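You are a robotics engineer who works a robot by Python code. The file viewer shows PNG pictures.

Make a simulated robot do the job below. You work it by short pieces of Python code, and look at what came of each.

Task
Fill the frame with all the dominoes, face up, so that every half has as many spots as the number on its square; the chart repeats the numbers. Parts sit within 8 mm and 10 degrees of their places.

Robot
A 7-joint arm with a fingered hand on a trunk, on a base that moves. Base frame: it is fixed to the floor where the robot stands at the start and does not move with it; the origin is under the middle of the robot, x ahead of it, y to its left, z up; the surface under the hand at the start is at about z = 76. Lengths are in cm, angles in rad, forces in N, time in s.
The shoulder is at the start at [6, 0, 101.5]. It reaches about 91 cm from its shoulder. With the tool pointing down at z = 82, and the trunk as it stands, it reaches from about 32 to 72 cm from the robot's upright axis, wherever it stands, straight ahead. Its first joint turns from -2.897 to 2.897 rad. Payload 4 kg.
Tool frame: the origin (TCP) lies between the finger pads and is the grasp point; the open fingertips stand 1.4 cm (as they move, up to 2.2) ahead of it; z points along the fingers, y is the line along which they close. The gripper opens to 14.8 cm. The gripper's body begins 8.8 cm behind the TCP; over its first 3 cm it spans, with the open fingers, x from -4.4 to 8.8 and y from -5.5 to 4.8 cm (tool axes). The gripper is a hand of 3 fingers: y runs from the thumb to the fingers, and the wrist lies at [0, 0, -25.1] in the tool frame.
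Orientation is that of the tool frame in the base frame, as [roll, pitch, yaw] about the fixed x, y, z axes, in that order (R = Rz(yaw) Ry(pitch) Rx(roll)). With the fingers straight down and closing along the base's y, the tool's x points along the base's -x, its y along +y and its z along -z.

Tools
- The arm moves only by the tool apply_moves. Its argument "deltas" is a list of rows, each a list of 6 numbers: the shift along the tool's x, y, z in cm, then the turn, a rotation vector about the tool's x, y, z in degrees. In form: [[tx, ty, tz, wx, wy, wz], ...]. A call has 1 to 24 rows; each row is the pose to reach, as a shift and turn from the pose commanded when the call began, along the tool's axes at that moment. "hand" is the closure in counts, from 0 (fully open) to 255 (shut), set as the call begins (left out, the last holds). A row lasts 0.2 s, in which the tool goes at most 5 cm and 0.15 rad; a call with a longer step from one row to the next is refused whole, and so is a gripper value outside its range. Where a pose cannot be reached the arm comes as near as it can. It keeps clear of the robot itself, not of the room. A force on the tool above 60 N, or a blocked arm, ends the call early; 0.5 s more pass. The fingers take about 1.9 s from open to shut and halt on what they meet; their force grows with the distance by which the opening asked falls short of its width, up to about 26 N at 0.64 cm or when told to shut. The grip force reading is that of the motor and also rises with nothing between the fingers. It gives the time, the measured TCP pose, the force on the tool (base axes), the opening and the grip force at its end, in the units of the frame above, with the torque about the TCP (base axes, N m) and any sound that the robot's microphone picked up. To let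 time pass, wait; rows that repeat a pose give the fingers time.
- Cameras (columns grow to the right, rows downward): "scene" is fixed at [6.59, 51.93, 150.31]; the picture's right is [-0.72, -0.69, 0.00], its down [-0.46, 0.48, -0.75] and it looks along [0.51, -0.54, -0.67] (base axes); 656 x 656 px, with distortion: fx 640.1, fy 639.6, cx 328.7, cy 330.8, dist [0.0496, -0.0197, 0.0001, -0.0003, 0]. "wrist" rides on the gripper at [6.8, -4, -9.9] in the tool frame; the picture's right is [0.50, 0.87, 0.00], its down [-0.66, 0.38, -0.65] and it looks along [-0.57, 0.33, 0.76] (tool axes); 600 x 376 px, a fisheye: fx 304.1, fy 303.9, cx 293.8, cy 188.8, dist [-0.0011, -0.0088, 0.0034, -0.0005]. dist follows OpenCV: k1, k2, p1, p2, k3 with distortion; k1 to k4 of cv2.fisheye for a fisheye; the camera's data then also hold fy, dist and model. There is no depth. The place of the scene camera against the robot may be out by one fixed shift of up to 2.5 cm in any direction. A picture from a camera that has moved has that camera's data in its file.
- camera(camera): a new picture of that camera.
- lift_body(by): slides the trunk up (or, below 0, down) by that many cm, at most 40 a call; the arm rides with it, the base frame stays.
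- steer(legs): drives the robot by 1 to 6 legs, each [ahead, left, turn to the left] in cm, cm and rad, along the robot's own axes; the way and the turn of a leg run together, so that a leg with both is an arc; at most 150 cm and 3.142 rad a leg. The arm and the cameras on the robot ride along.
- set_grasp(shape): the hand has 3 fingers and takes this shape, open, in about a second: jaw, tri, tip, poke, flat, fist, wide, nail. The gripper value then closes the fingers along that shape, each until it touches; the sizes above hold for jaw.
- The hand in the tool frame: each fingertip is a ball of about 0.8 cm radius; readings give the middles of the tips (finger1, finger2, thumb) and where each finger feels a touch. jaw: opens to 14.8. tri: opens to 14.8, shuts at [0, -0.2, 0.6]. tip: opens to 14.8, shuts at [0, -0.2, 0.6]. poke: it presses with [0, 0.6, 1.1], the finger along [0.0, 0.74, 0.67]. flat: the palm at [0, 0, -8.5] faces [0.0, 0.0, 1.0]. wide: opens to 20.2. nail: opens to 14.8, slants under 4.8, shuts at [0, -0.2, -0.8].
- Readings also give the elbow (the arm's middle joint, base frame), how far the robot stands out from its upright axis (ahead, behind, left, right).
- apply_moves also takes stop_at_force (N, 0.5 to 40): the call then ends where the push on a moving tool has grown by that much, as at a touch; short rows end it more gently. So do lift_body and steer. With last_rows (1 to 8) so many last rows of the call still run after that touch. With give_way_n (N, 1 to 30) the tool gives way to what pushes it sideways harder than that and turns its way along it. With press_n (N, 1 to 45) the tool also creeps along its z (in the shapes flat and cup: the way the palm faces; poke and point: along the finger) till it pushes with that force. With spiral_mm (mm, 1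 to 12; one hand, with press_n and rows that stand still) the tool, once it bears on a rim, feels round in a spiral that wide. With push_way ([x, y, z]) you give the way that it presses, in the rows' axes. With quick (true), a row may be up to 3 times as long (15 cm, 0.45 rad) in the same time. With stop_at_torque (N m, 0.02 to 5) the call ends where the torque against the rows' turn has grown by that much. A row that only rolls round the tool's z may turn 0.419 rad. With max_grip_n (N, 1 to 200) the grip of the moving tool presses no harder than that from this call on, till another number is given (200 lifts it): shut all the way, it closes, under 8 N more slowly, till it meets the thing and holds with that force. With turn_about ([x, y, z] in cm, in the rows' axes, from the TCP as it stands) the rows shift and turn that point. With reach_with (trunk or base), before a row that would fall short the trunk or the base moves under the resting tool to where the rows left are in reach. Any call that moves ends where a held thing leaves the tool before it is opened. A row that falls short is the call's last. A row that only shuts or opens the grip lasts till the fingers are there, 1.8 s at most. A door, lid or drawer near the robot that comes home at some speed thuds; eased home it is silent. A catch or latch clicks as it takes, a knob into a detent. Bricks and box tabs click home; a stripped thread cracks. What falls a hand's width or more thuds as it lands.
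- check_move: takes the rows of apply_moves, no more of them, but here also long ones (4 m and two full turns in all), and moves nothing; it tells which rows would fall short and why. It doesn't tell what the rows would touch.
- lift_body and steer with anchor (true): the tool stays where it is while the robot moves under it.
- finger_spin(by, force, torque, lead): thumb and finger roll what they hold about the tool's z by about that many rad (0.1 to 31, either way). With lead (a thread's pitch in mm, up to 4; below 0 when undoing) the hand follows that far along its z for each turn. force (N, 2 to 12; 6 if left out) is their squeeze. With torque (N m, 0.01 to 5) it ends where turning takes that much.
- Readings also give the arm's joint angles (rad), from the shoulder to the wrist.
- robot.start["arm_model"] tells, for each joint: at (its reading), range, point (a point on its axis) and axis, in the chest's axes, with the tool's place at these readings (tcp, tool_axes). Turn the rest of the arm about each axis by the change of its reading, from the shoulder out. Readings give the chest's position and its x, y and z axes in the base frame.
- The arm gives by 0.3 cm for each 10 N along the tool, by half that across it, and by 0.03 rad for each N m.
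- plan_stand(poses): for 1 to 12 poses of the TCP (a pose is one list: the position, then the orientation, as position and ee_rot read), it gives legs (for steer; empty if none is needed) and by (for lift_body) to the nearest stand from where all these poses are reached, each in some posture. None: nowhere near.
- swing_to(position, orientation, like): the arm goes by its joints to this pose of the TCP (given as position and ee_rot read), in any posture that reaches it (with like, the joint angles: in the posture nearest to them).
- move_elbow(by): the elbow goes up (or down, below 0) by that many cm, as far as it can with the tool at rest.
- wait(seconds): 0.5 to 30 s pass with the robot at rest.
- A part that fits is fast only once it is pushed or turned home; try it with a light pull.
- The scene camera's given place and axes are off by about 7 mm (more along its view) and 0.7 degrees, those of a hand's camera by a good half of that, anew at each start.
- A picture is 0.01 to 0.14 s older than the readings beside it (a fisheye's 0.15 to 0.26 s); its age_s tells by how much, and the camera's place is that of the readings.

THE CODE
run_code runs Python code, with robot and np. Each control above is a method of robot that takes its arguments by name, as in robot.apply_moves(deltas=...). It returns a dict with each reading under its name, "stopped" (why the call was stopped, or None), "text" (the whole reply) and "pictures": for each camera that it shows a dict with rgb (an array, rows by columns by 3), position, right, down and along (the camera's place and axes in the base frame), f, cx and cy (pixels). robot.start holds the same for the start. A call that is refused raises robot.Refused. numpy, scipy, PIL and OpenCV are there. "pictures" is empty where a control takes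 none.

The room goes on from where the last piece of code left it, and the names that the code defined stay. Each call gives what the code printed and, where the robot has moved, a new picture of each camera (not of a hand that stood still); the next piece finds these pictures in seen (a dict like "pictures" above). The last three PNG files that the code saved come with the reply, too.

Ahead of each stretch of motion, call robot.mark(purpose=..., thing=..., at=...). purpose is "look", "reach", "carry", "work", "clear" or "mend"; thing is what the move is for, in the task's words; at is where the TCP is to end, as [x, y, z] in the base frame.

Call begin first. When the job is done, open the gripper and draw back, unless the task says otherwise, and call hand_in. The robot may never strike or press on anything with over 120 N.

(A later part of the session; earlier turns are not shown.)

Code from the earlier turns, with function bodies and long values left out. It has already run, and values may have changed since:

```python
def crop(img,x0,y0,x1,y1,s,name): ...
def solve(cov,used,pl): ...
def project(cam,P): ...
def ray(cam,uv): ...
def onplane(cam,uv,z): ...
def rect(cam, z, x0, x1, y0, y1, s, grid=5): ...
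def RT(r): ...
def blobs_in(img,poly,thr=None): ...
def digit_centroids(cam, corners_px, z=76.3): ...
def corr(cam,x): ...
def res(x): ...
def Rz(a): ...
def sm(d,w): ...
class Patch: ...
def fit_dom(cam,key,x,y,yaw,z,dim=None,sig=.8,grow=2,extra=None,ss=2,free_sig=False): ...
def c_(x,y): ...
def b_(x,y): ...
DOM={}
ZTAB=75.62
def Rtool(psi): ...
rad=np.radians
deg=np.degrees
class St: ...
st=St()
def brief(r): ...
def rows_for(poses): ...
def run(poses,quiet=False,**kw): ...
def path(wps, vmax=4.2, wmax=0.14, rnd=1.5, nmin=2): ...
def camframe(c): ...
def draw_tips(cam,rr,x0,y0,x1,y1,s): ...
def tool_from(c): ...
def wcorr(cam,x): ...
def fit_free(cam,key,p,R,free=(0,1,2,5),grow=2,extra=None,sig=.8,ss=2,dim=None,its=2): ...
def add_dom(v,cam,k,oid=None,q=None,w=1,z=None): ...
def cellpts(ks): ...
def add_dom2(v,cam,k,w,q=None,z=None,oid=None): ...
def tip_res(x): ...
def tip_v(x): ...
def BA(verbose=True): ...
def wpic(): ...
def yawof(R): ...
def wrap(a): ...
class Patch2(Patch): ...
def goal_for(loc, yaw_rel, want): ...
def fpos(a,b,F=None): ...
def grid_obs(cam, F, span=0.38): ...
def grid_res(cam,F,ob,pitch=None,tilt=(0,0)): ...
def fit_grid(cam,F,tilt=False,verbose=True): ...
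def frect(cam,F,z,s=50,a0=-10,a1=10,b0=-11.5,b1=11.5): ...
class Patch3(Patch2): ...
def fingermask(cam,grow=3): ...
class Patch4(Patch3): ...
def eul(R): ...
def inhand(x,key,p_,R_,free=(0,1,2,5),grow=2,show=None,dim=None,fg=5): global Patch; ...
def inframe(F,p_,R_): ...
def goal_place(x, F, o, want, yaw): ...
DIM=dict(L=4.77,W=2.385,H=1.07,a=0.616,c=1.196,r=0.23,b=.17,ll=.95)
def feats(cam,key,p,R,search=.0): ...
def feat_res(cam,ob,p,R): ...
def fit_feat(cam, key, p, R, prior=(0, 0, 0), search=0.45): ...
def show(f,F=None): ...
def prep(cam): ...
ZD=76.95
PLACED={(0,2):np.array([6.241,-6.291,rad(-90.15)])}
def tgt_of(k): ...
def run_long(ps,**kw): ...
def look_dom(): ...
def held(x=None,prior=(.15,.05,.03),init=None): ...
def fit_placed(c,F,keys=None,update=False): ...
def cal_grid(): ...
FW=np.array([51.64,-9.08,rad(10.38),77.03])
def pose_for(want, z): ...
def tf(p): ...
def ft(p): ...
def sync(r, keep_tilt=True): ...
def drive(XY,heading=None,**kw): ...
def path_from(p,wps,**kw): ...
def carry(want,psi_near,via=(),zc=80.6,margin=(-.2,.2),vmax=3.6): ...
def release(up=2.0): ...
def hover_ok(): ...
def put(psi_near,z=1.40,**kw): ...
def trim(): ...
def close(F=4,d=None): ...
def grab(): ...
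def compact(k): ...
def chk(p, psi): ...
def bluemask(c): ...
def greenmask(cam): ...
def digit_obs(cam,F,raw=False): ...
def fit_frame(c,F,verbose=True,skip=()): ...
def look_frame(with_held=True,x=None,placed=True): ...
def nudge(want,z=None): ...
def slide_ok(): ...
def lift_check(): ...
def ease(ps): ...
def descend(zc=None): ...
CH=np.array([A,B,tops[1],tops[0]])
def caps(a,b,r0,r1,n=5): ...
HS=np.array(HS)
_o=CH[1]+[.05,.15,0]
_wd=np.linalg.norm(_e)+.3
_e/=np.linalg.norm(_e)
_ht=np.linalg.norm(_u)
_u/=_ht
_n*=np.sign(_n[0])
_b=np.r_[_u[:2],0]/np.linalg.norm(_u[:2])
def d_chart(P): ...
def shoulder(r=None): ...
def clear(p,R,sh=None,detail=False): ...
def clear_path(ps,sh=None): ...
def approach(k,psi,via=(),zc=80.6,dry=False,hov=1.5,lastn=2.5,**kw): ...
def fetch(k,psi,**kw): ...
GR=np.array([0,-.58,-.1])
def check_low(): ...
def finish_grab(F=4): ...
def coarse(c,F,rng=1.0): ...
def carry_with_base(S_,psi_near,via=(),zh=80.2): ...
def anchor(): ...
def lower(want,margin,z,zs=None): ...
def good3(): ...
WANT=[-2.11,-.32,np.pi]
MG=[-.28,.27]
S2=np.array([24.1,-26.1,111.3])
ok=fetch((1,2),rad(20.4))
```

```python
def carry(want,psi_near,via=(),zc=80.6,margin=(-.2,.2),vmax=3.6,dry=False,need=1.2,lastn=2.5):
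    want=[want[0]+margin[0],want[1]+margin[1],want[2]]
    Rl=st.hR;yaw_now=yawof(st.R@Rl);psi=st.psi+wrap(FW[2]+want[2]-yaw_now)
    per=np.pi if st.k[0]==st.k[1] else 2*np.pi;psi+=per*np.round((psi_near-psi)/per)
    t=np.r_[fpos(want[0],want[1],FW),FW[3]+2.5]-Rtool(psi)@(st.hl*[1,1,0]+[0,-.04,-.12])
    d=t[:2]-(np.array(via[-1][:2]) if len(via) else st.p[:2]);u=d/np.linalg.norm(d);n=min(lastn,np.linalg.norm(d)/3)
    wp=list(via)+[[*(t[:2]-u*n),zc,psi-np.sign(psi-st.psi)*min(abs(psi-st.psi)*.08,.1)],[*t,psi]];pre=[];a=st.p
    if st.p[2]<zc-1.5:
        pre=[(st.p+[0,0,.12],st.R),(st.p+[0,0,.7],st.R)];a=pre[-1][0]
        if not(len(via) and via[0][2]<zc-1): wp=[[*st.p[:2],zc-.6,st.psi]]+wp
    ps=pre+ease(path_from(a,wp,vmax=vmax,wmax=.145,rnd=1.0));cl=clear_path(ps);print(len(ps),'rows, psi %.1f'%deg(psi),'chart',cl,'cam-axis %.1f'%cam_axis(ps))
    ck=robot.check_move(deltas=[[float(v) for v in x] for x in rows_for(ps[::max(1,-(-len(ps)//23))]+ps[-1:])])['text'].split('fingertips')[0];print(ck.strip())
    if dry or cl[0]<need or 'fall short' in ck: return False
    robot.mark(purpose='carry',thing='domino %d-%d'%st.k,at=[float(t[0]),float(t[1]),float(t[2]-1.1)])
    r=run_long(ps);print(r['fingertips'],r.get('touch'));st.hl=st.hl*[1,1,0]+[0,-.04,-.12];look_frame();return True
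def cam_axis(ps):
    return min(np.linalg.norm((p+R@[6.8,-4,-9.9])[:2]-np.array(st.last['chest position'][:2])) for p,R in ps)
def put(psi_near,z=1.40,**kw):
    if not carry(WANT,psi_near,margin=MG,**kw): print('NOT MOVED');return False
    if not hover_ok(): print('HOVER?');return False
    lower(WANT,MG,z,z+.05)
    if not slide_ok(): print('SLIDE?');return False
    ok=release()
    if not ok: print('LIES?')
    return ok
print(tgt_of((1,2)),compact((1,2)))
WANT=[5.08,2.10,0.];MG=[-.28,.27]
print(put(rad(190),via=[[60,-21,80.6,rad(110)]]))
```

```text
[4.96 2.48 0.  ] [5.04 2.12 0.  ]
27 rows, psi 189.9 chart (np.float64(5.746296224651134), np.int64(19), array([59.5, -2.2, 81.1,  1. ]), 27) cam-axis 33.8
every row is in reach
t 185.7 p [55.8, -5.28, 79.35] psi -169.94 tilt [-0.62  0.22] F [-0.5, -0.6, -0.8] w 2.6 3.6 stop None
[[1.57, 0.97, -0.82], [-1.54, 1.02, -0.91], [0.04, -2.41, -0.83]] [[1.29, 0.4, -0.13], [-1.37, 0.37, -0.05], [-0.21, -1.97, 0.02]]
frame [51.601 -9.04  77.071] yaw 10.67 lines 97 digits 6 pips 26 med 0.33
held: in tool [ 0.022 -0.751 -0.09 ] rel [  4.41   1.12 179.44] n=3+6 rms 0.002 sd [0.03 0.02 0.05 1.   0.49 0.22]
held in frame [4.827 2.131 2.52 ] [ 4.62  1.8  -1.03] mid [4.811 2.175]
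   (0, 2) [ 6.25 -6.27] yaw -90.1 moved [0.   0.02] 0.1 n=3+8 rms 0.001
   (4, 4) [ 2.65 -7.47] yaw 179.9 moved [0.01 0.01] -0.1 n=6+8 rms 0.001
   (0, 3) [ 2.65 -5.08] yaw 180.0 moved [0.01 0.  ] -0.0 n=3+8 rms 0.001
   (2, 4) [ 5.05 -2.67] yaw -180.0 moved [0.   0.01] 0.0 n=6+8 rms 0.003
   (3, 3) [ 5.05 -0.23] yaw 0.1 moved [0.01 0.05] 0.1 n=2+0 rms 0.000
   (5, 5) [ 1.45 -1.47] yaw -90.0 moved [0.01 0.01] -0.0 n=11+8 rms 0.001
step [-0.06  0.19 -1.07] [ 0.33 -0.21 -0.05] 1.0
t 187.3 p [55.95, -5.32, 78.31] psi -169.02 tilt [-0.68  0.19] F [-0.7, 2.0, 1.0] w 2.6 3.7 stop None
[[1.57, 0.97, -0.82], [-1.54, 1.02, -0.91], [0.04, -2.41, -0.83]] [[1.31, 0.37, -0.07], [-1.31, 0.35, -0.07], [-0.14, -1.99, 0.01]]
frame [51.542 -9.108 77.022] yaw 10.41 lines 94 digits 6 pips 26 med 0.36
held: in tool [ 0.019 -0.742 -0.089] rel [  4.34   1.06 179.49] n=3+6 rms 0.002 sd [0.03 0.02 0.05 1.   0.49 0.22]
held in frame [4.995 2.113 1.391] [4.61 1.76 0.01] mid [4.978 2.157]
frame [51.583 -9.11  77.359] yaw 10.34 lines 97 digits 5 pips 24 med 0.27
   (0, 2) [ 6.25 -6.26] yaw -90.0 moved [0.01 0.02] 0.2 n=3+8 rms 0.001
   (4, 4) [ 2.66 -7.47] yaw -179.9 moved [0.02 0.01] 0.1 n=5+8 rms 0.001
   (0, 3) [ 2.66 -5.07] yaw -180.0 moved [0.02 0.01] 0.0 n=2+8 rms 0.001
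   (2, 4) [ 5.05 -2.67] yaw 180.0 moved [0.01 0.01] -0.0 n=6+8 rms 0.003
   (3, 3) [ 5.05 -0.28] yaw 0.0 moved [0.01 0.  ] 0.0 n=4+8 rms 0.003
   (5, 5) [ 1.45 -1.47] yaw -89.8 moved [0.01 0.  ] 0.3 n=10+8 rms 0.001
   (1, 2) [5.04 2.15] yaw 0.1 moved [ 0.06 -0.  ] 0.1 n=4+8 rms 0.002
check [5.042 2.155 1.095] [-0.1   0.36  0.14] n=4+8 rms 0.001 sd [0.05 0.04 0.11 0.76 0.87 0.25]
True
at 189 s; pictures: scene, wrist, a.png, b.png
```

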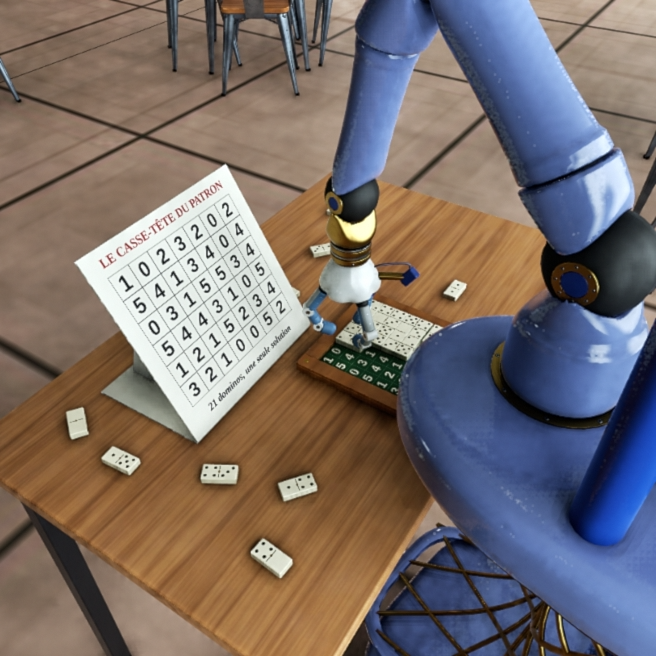

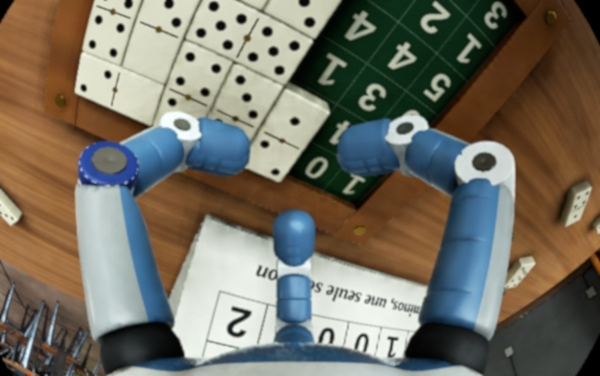

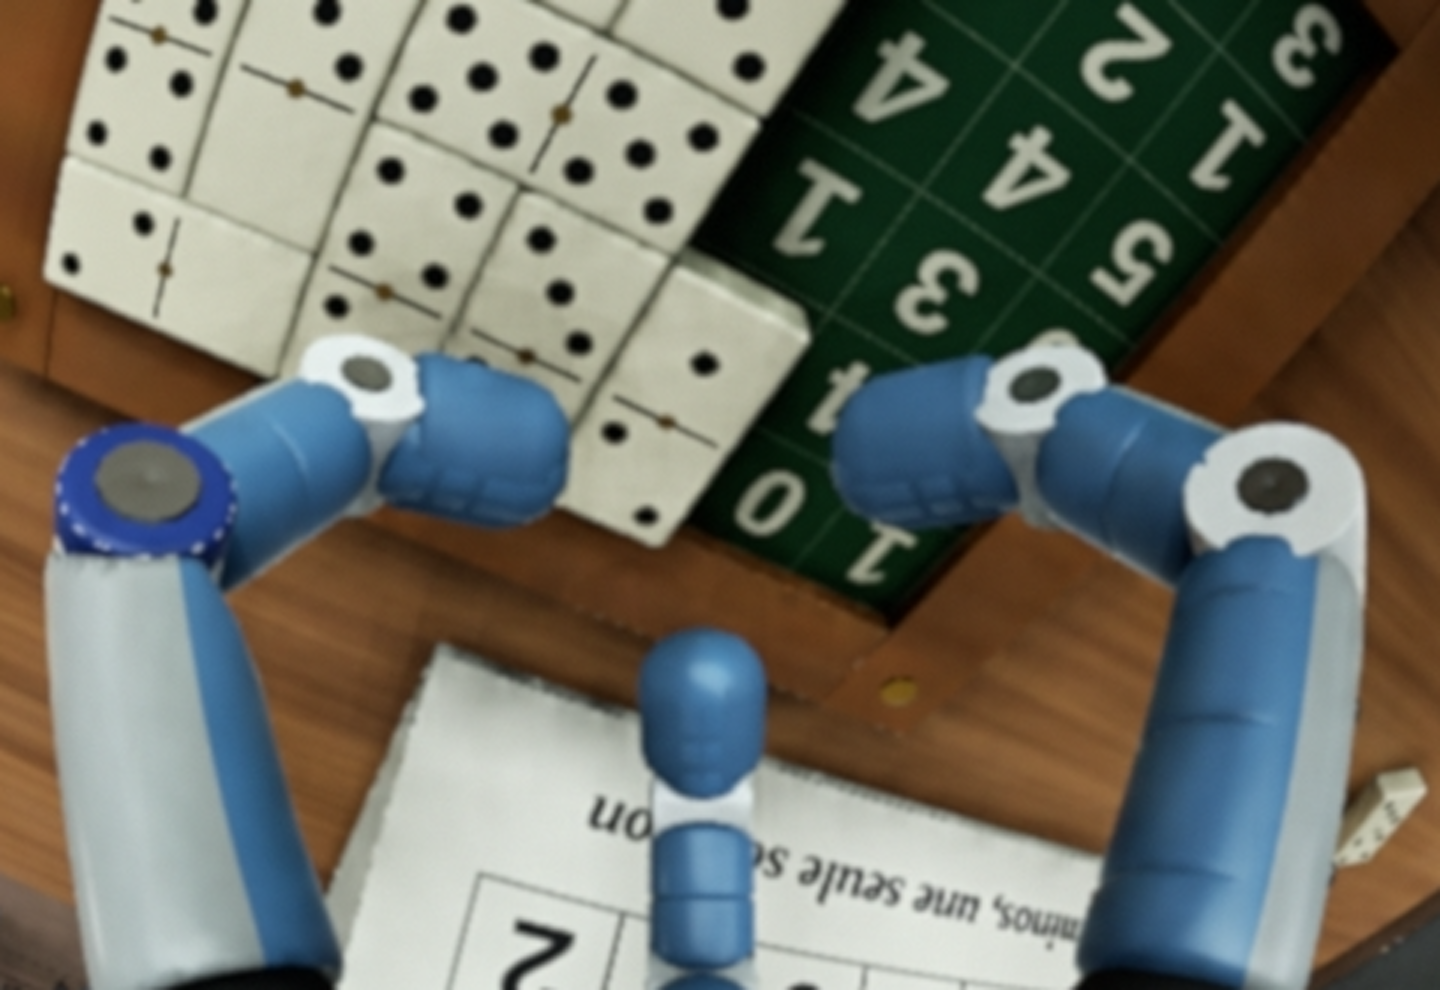

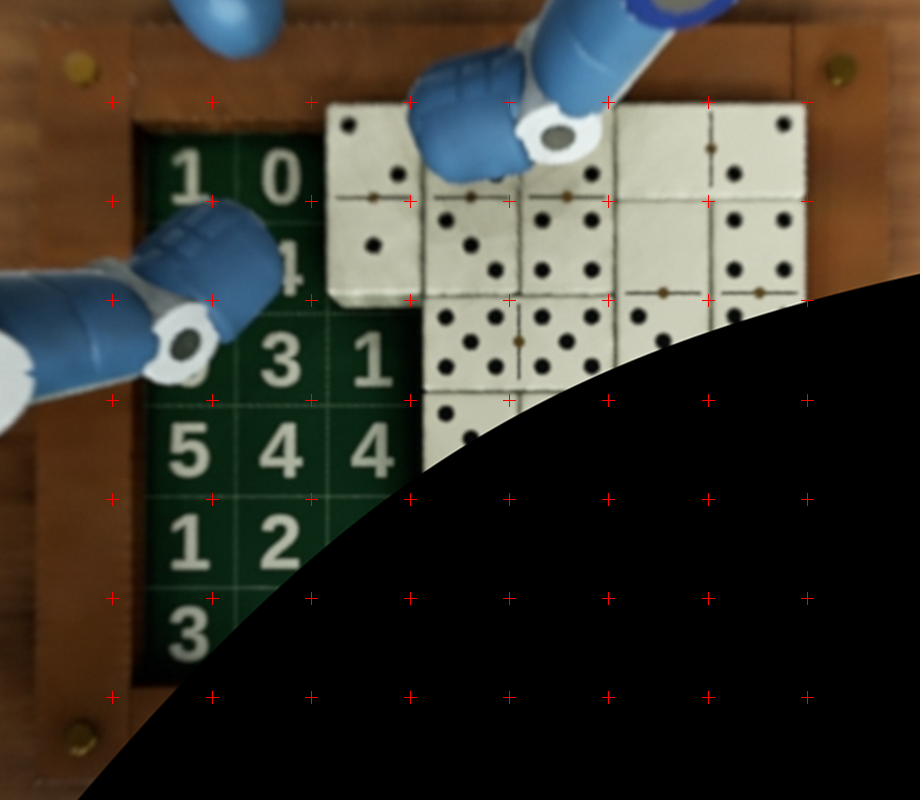

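```python
anchor();PLACED[(2,5)]=np.array([-6.01,-6.26,rad(89.6)])
ok=fetch((1,4),rad(244.1));print(ok,good3() if ok is not None else None)
```

```text
12 rows, chart clearance (np.float64(6.1364867623991435), np.int64(19), array([59.4, -1.7, 81.9,  1. ]), 1)
every row is in reach
t 191.9 p [42.59, 19.58, 78.44] psi -115.74 tilt [-0.44 -0.17] F [0.1, -0.2, 0.3] w 4.1 0.0 stop None
feat [42.804 19.424 77.065] [   0.     -0.   -116.16] n=6+8 rms 0.003 sd [0.   0.02 0.04 0.   0.   0.16]
edge [42.807 19.414 77.079] [   0.     -0.   -116.08] 10.9
in tool [-0.081 -0.419  1.471] rel yaw -0.4 cam tool-cmd [-0.06  0.02  0.2 ] z cmd of top 76.88
step [-0.11  0.15 -1.59] -0.4
low: in tool [ 0.004 -0.66  -0.091] edge [-0.006 -0.651 -0.075] rel 0.2 cmd z 76.76
t 194.1 p [42.32, 19.67, 76.86] psi -116.37 tilt [-0.13  0.07] F [1.5, -0.9, 0.3] w 2.87 4.1 stop None
[[1.85, 1.11, -0.93], [-1.48, 0.91, -0.91], [0.0, -2.59, -0.72]] [[1.59, 0.58, -0.06], [-1.29, 0.29, -0.12], [-0.22, -1.97, -0.25]]
closed [-0.022 -0.763 -0.133] [ 0.14  0.01 -2.9 ]
True True
at 194 s; pictures: scene, wrist, a.png
```

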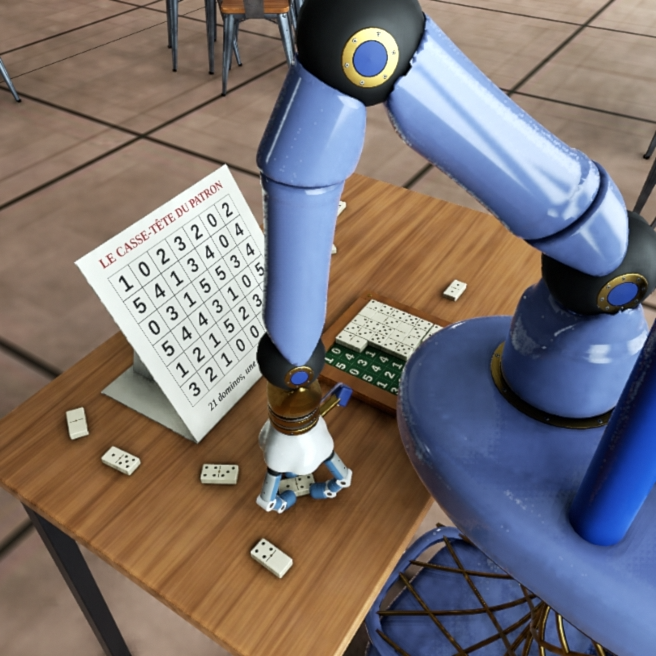

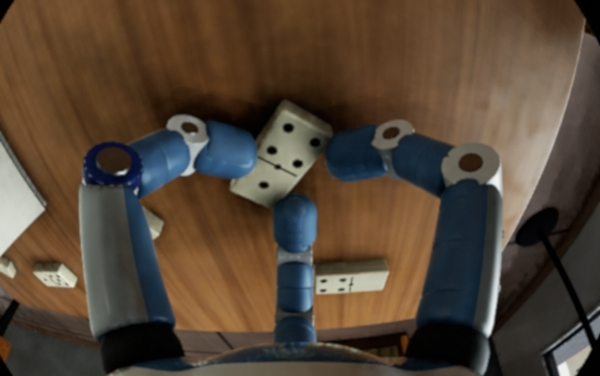

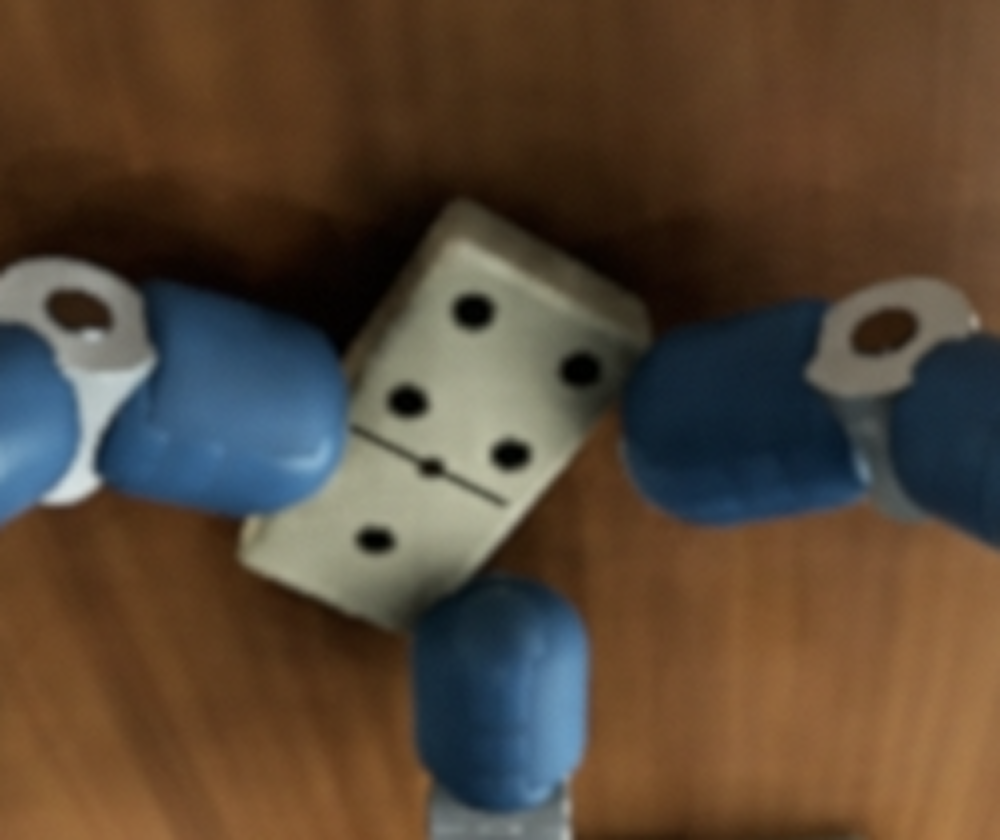

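```python
print(compact((1,4)))
WANT=[.28,2.08,np.pi];MG=[-.28,.27]
if lift_check(): print(put(rad(190),via=[[49,6,80.6,rad(212)]]))
```

```text
[0.24       2.12       3.14159265]
t 195.4 p [42.34, 19.66, 77.72] psi -116.37 tilt [-0.13  0.07] F [0.9, -0.5, -1.1] w 2.61 3.8 stop None
[[1.59, 0.99, -0.88], [-1.46, 1.1, -0.91], [0.01, -2.49, -0.73]] [[1.49, 0.41, -0.16], [-1.24, 0.32, -0.11], [-0.27, -2.0, 0.03]]
held: in tool [ 0.02  -0.816 -0.141] rel [-5.2  -0.69 -1.44] n=6+6 rms 0.005 sd [0.   0.03 0.04 0.66 0.47 0.23]
14 rows, psi 191.8 chart (np.float64(9.942536745702785), np.int64(19), array([54.7, -2.7, 81.1,  1. ]), 14) cam-axis 29.0
every row is in reach
t 198.5 p [51.05, -5.89, 79.39] psi -167.88 tilt [-0.22 -0.08] F [-0.1, -0.9, -0.3] w 2.58 4.3 stop None
[[1.59, 0.99, -0.88], [-1.5, 1.0, -0.92], [0.0, -2.49, -0.82]] [[1.46, 0.45, -0.14], [-1.31, 0.36, -0.16], [-0.46, -1.94, 0.03]]
frame [51.483 -9.143 77.074] yaw 10.44 lines 73 digits 2 pips 42 med 0.21
held: in tool [-0.009 -0.784 -0.102] rel [-3.88 -0.36 -1.33] n=6+6 rms 0.002 sd [0.02 0.02 0.03 0.58 0.38 0.2 ]
held in frame [0.176 2.334 2.513] [  -3.77   -0.6  -179.65] mid [0.17 2.37]
   (4, 4) [ 2.66 -7.49] yaw -180.0 moved [ 0.01 -0.02] 0.0 n=9+8 rms 0.002
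   (0, 3) [ 2.66 -5.09] yaw -179.9 moved [ 0.02 -0.01] 0.1 n=4+8 rms 0.002
   (3, 3) [ 5.04 -0.29] yaw -0.0 moved [-0.01 -0.01] -0.0 n=6+8 rms 0.003
   (5, 5) [ 1.39 -1.5 ] yaw -88.2 moved [-0.05 -0.02] 1.5 n=5+2 rms 0.024
   (4, 5) [-2.14 -7.49] yaw 0.1 moved [ 0.02 -0.01] 0.1 n=6+8 rms 0.002
   (0, 1) [-0.96 -3.88] yaw 90.1 moved [ 0. -0.] 0.1 n=2+8 rms 0.000
   (2, 3) [-3.36 -3.88] yaw -90.0 moved [-0. -0.] 0.1 n=4+5 rms 0.002
   (3, 5) [-2.17 -0.28] yaw 180.0 moved [-0.01  0.  ] -0.0 n=9+8 rms 0.003
   (1, 2) [5.03 2.16] yaw -0.3 moved [-0.01  0.03] -0.3 n=4+8 rms 0.013
step [-0.16 -0.05 -1.06] [ 0.32 -0.21 -0.05] -0.4
t 200.0 p [51.15, -6.23, 78.46] psi -168.34 tilt [-0.18 -0.  ] F [-1.1, 2.2, -0.3] w 2.58 3.7 stop None
[[1.59, 0.99, -0.88], [-1.54, 1.02, -0.89], [0.0, -2.49, -0.82]] [[1.35, 0.4, -0.07], [-1.22, 0.39, -0.09], [-0.39, -1.95, -0.02]]
frame [51.71  -9.069 76.988] yaw 10.29 lines 80 digits 1 pips 41 med 0.17
held: in tool [-0.004 -0.766 -0.105] rel [-3.42 -0.16 -1.32] n=6+7 rms 0.002 sd [0.02 0.02 0.03 0.57 0.38 0.2 ]
held in frame [0.205 2.071 1.454] [ -3.41  -0.44 179.93] mid [0.2   2.103]
frame [51.483 -9.011 77.196] yaw 10.32 lines 90 digits 2 pips 37 med 0.19
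   (4, 4) [ 2.64 -7.47] yaw -179.9 moved [-0.01  0.01] 0.1 n=9+8 rms 0.003
   (0, 3) [ 2.64 -5.08] yaw 179.9 moved [-0. -0.] -0.1 n=4+8 rms 0.002
   (3, 3) [ 5.03 -0.29] yaw -0.1 moved [-0.02 -0.01] -0.1 n=5+8 rms 0.003
   (4, 5) [-2.15 -7.47] yaw 0.0 moved [0.01 0.01] 0.0 n=6+8 rms 0.001
   (0, 1) [-0.96 -3.88] yaw 90.2 moved [ 0. -0.] 0.2 n=2+8 rms 0.001
   (2, 3) [-3.37 -3.88] yaw -90.0 moved [-0.01 -0.  ] 0.1 n=4+5 rms 0.001
   (3, 5) [-2.17 -0.28] yaw 179.9 moved [-0.01 -0.  ] -0.1 n=9+8 rms 0.001
   (1, 2) [5.03 2.15] yaw -0.0 moved [-0.01  0.02] -0.0 n=4+8 rms 0.003
   (1, 4) [0.2  2.14] yaw 179.5 moved [0.   0.03] -0.4 n=6+8 rms 0.002
check [0.189 2.131 1.119] [  0.21  -0.48 179.61] n=6+8 rms 0.002 sd [0.03 0.02 0.06 0.65 0.58 0.22]
True
at 202 s; pictures: scene, wrist, a.png, b.png
```

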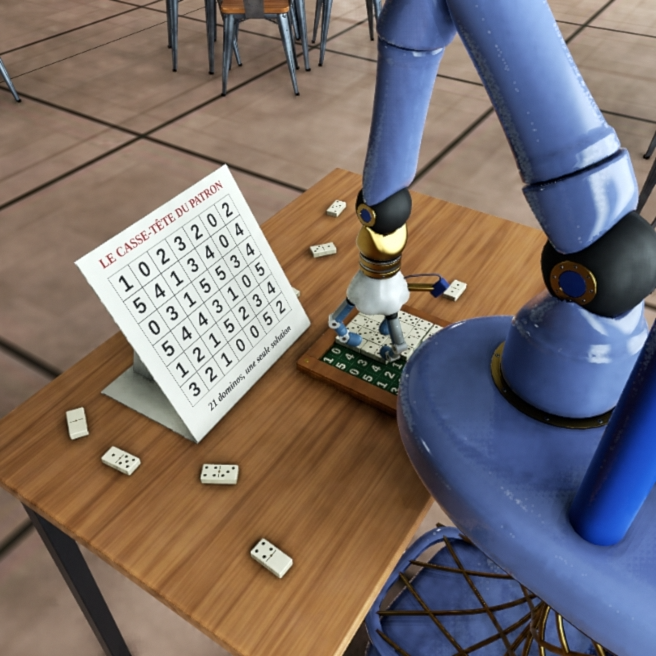

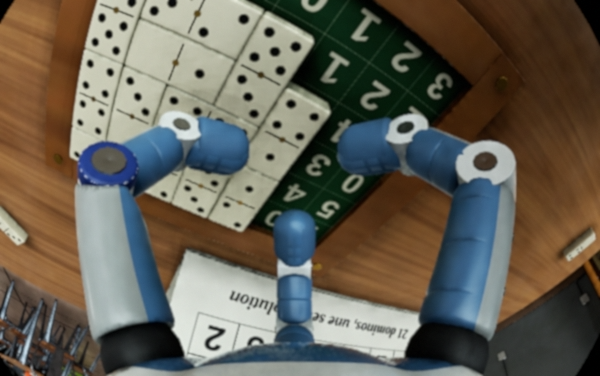

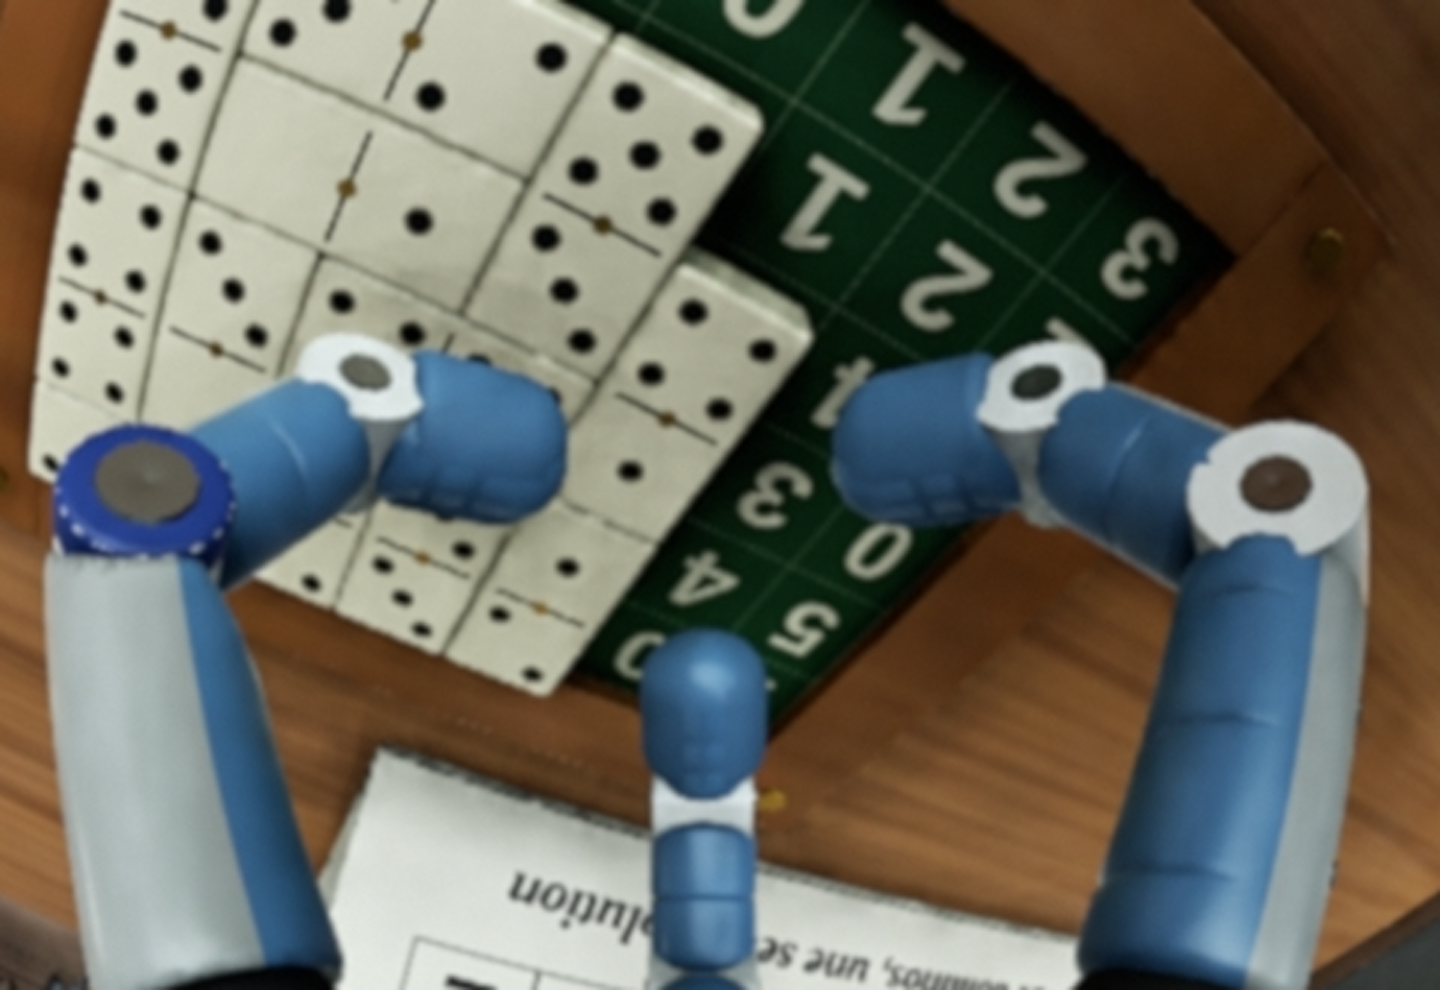

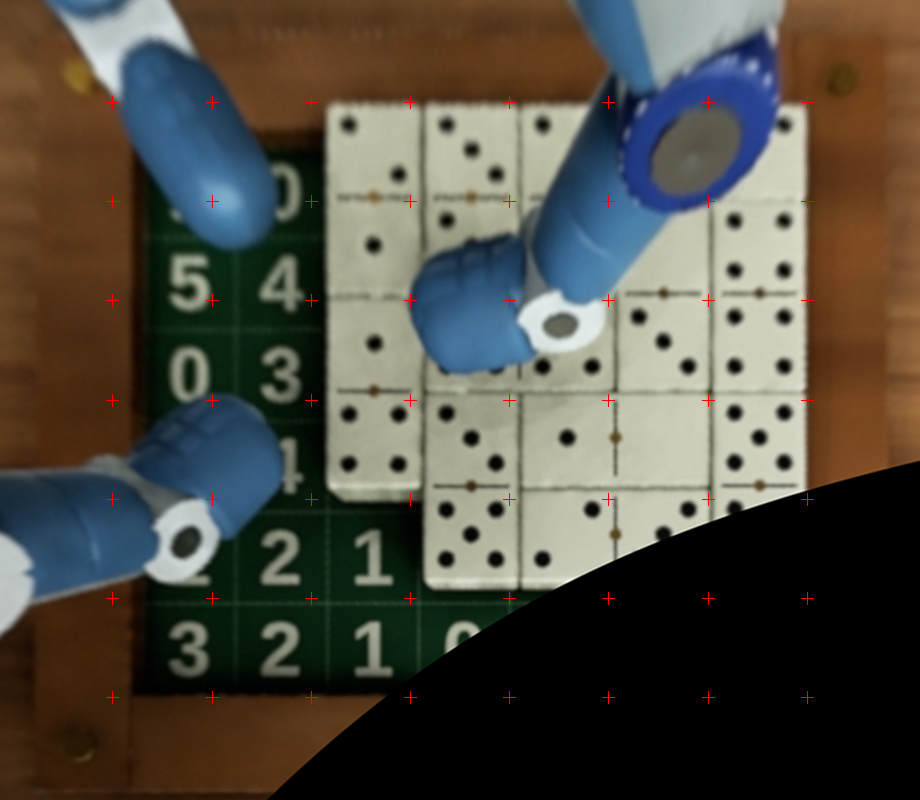

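```python
def approach(k,psi,via=(),zc=80.6,dry=False,hov=1.5,lastn=2.5,need=1.2,**kw):
    q=DOM[k];t=np.r_[q[:2],ZD]-Rtool(psi)@GR
    d=t[:2]-(np.array(via[-1][:2]) if len(via) else st.p[:2]);u=d/np.linalg.norm(d);n=min(lastn,np.linalg.norm(d)/3)
    wp=list(via)+[[*(t[:2]-u*n),zc,psi],[*t[:2],t[2]+hov,psi]]
    if st.p[2]<zc-.8 : wp=[[*st.p[:2],zc-.3,st.psi]]+wp
    ps=ease(path(wp,rnd=1.2));cl=clear_path(ps);ca=cam_axis(ps);print(len(ps),'rows, chart clearance',cl,'cam-axis %.1f'%ca)
    ck=robot.check_move(deltas=[[float(v) for v in x] for x in rows_for(ps[::max(1,-(-len(ps)//23))]+ps[-1:])])['text'].split('fingertips')[0];print(ck.strip())
    if dry or cl[0]<need or 'fall short' in ck or ca<26: return None
    st.k=k;robot.mark(purpose='reach',thing='domino %d-%d'%k,at=[float(v) for v in t])
    r=run_long(ps,**kw);return look_dom()
def anchor2():
    keep={k:PLACED[k].copy() for k in PLACED if k in((2,5),(0,0),(1,1),(2,2),(1,5),(0,5),(1,3))}
    anchor();PLACED.update(keep)
anchor2()
ok=fetch((0,4),rad(186.2),via=[[49.5,10,80.6,rad(189)]]);print(ok,good3() if ok is not None else None)
```

```text
14 rows, chart clearance (np.float64(8.783092891544216), np.int64(19), array([53.3, 12.9, 82.2,  1. ]), 5) cam-axis 28.2
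every row is in reach
t 204.8 p [37.99, 29.23, 78.42] psi -173.66 tilt [-0.45 -0.08] F [-0.6, 0.3, 0.3] w 4.15 0.0 stop None
feat [38.    28.69  76.939] [-0.    0.    6.12] n=5+8 rms 0.002 sd [0.03 0.02 0.04 0.   0.   0.24]
edge [38.004 28.696 76.937] [-0.    0.    6.18] 8.5
in tool [ 0.084 -0.539  1.565] rel yaw 179.8 cam tool-cmd [0.03 0.14 0.15] z cmd of top 76.79
step [-0.09  0.03 -1.68] -0.2
low: in tool [-0.025 -0.637 -0.089] edge [-0.029 -0.636 -0.086] rel -180.0 cmd z 76.67
t 207.1 p [37.9, 29.12, 76.77] psi -173.66 tilt [-0.45 -0.08] F [-0.4, 0.6, -0.6] w 3.0 3.8 stop None
[[1.55, 0.84, -0.73], [-2.19, 1.13, -0.77], [-0.03, -2.55, -0.79]] [[1.4, 0.3, 0.02], None, [-0.02, -1.93, -0.32]]
closed [-0.049 -0.707 -0.155] [   0.05   -0.5  -177.84]
True False
at 207 s; pictures: scene, wrist, a.png
```

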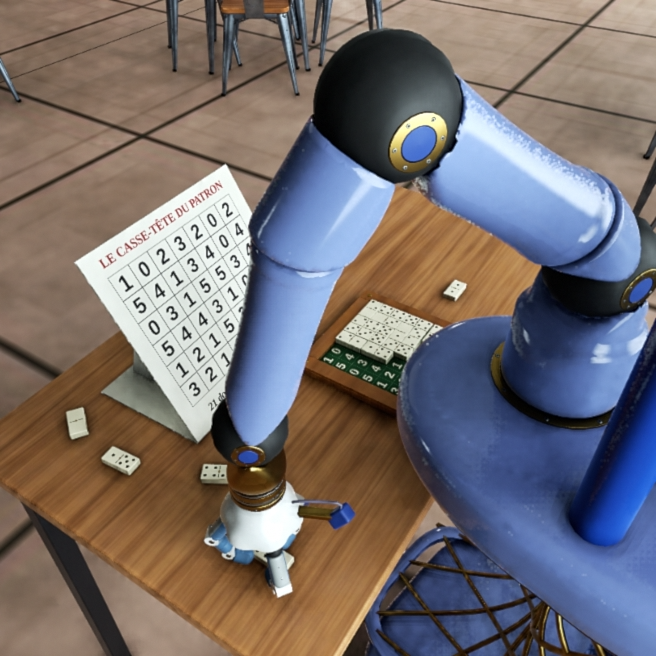

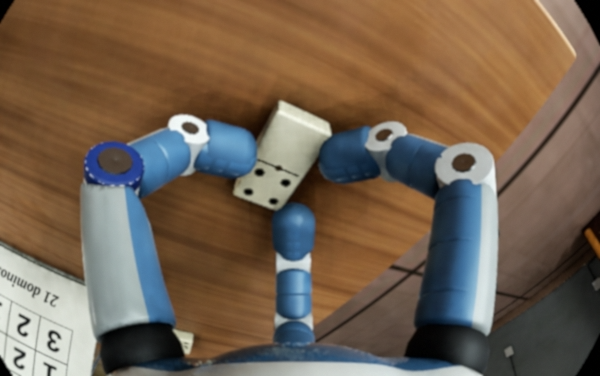

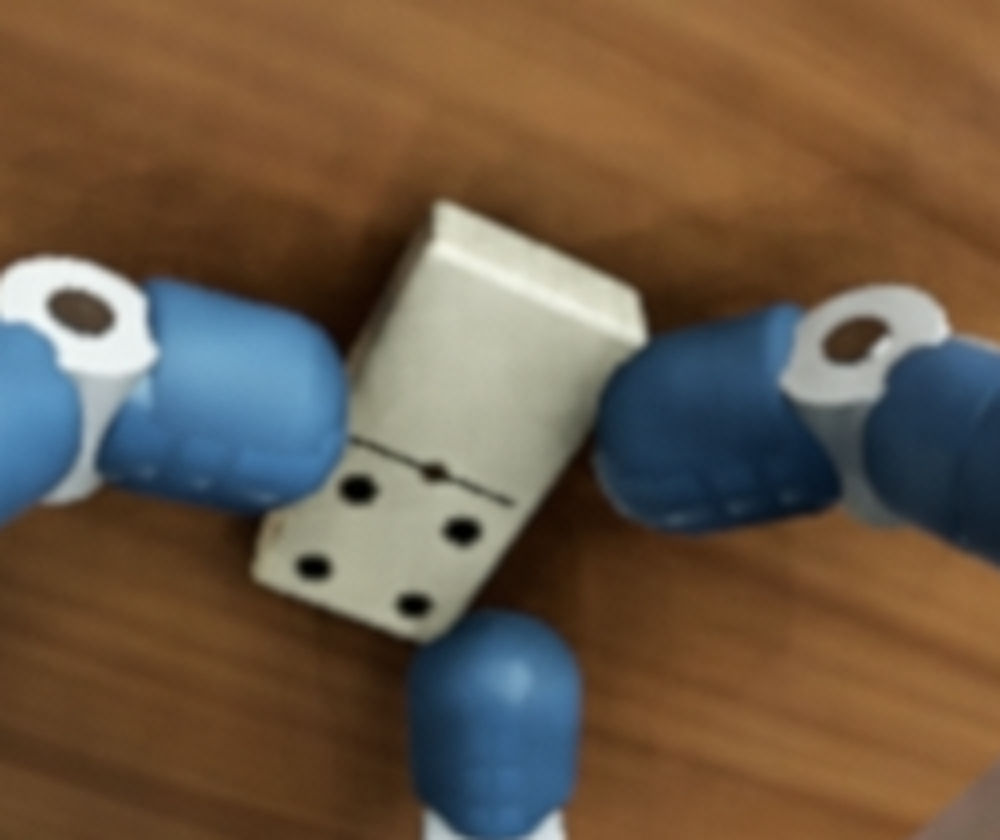

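```python
r=robot.camera(camera='wrist');print(r['text'])
if 'fingertips' not in r:
    r=robot.wait(seconds=.5);st.last=r;print(r['fingertips'],r.get('touch'),r['grasp_force'])
```

```text
taken
[[1.49, 0.97, -0.8], [-1.9, 1.2, -0.9], [-0.05, -2.51, -0.81]] [[1.26, 0.38, -0.11], [-1.63, 0.51, -0.06], [0.24, -1.97, -0.24]] 4.0
at 208 s; pictures: scene, wrist
```

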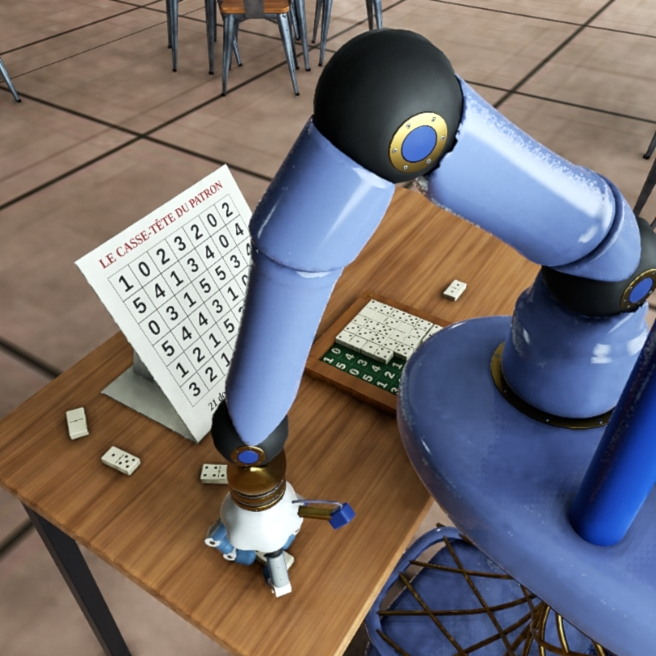

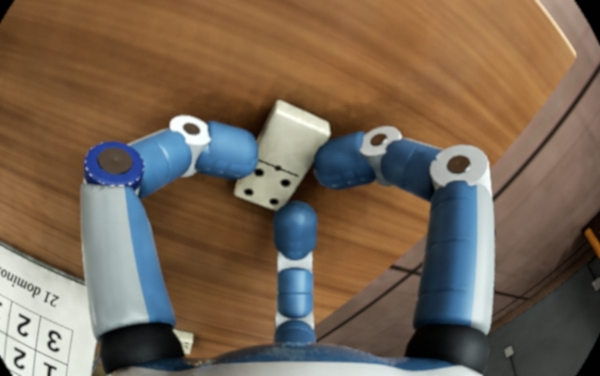

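```python
print(compact((0,4)))
WANT=[5.08,4.51,np.pi];MG=[-.28,.27]
if lift_check(): print(put(rad(10),via=[[48,12,80.6,rad(90)]]))
```

```text
[5.04       4.52       3.14159265]
t 208.8 p [37.95, 29.31, 77.69] psi -173.66 tilt [-0.47  0.04] F [-0.2, 0.4, 0.2] w 2.68 4.4 stop None
[[1.46, 0.99, -0.79], [-1.85, 1.12, -0.76], [0.08, -2.46, -0.7]] [[1.13, 0.38, -0.13], [-1.74, 0.5, -0.14], [0.54, -2.1, 0.03]]
held: in tool [-0.025 -0.807 -0.105] rel [   4.33    3.   -177.  ] n=4+6 rms 0.002 sd [0.03 0.02 0.05 0.66 0.42 0.41]
28 rows, psi 7.4 chart (np.float64(5.98167431002038), np.int64(7), array([60.1, -6.3, 81.1,  1. ]), 28) cam-axis 32.6
every row is in reach
t 214.9 p [55.53, -4.29, 79.28] psi 7.62 tilt [-0.38  0.22] F [0.8, 0.2, -0.6] w 2.65 4.1 stop None
[[1.36, 0.94, -0.81], [-1.85, 1.12, -0.76], [0.08, -2.46, -0.7]] [[1.15, 0.32, -0.07], [-1.68, 0.34, 0.0], [0.51, -2.12, -0.02]]
frame [51.463 -9.325 77.134] yaw 10.26 lines 31 digits 5 pips 32 med 0.16
held: in tool [ 0.008 -0.822 -0.115] rel [   3.44    3.86 -177.35] n=3+7 rms 0.002 sd [0.03 0.02 0.05 0.7  0.38 0.5 ]
held in frame [4.972 4.953 2.489] [   3.06    3.49 -179.98] mid [5.006 4.924]
   (0, 3) [ 2.65 -5.07] yaw 179.7 moved [0.02 0.01] -0.3 n=3+8 rms 0.004
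   (2, 4) [ 5.05 -2.68] yaw -180.0 moved [ 0. -0.] 0.0 n=5+8 rms 0.005
   (3, 3) [ 5.05 -0.28] yaw 0.3 moved [0.01 0.  ] 0.3 n=3+4 rms 0.004
   (5, 5) [ 1.45 -1.47] yaw -90.1 moved [0.01 0.01] -0.4 n=9+8 rms 0.004
   (4, 5) [-2.13 -7.45] yaw 0.0 moved [0.03 0.03] 0.0 n=7+5 rms 0.009
   (2, 3) [-3.34 -3.85] yaw -90.1 moved [0.02 0.03] -0.0 n=3+6 rms 0.004
step [-0.18 -0.18 -1.04] [ 0.32 -0.22 -0.05] -0.0
t 216.4 p [55.62, -4.57, 78.27] psi 7.28 tilt [-0.42  0.15] F [-2.5, 1.0, 1.2] w 2.65 4.3 stop None
[[1.39, 0.9, -0.75], [-1.85, 1.12, -0.76], [0.0, -2.62, -0.74]] [[1.17, 0.26, -0.05], [-1.72, 0.43, -0.11], [0.42, -2.1, -0.04]]
frame [51.368 -9.236 76.978] yaw 10.54 lines 26 digits 6 pips 34 med 0.21
held: in tool [-0.02  -0.855 -0.1  ] rel [   3.05    3.49 -176.99] n=3+7 rms 0.002 sd [0.03 0.02 0.05 0.69 0.39 0.49]
held in frame [5.079 4.563 1.405] [  2.71   3.16 179.94] mid [5.109 4.537]
frame [51.547 -9.221 77.237] yaw 10.35 lines 36 digits 5 pips 46 med 0.14
   (4, 4) [ 2.64 -7.51] yaw 179.9 moved [-0.   -0.03] -0.1 n=8+8 rms 0.008
   (0, 3) [ 2.64 -5.1 ] yaw 179.4 moved [-0.   -0.02] -0.6 n=4+8 rms 0.009
   (2, 4) [ 5.04 -2.7 ] yaw 179.9 moved [-0.   -0.02] -0.1 n=6+8 rms 0.003
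   (3, 3) [ 5.03 -0.29] yaw 0.2 moved [-0. -0.] 0.2 n=2+0 rms 0.001
   (5, 5) [ 1.44 -1.49] yaw -90.2 moved [-0.   -0.01] -0.5 n=9+8 rms 0.003
   (4, 5) [-2.16 -7.49] yaw -0.2 moved [-0.   -0.01] -0.2 n=8+4 rms 0.008
   (2, 3) [-3.36 -3.87] yaw -90.0 moved [-0.    0.01] 0.0 n=4+7 rms 0.005
   (2, 5) [-5.99 -6.26] yaw 90.3 moved [0.02 0.  ] 0.7 n=2+0 rms 0.002
   (1, 2) [5.04 2.11] yaw -0.1 moved [-0.   -0.01] -0.1 n=3+7 rms 0.002
   (1, 4) [0.21 2.14] yaw 179.3 moved [-0.02  0.01] -0.7 n=3+4 rms 0.004
   (0, 4) [5.03 4.51] yaw 179.9 moved [-0.08 -0.03] -0.0 n=4+8 rms 0.002
check [5.048 4.515 1.132] [ -0.36   0.11 179.77] n=4+8 rms 0.002 sd [0.06 0.03 0.12 0.87 0.82 0.38]
True
at 218 s; pictures: scene, wrist, a.png, b.png
```

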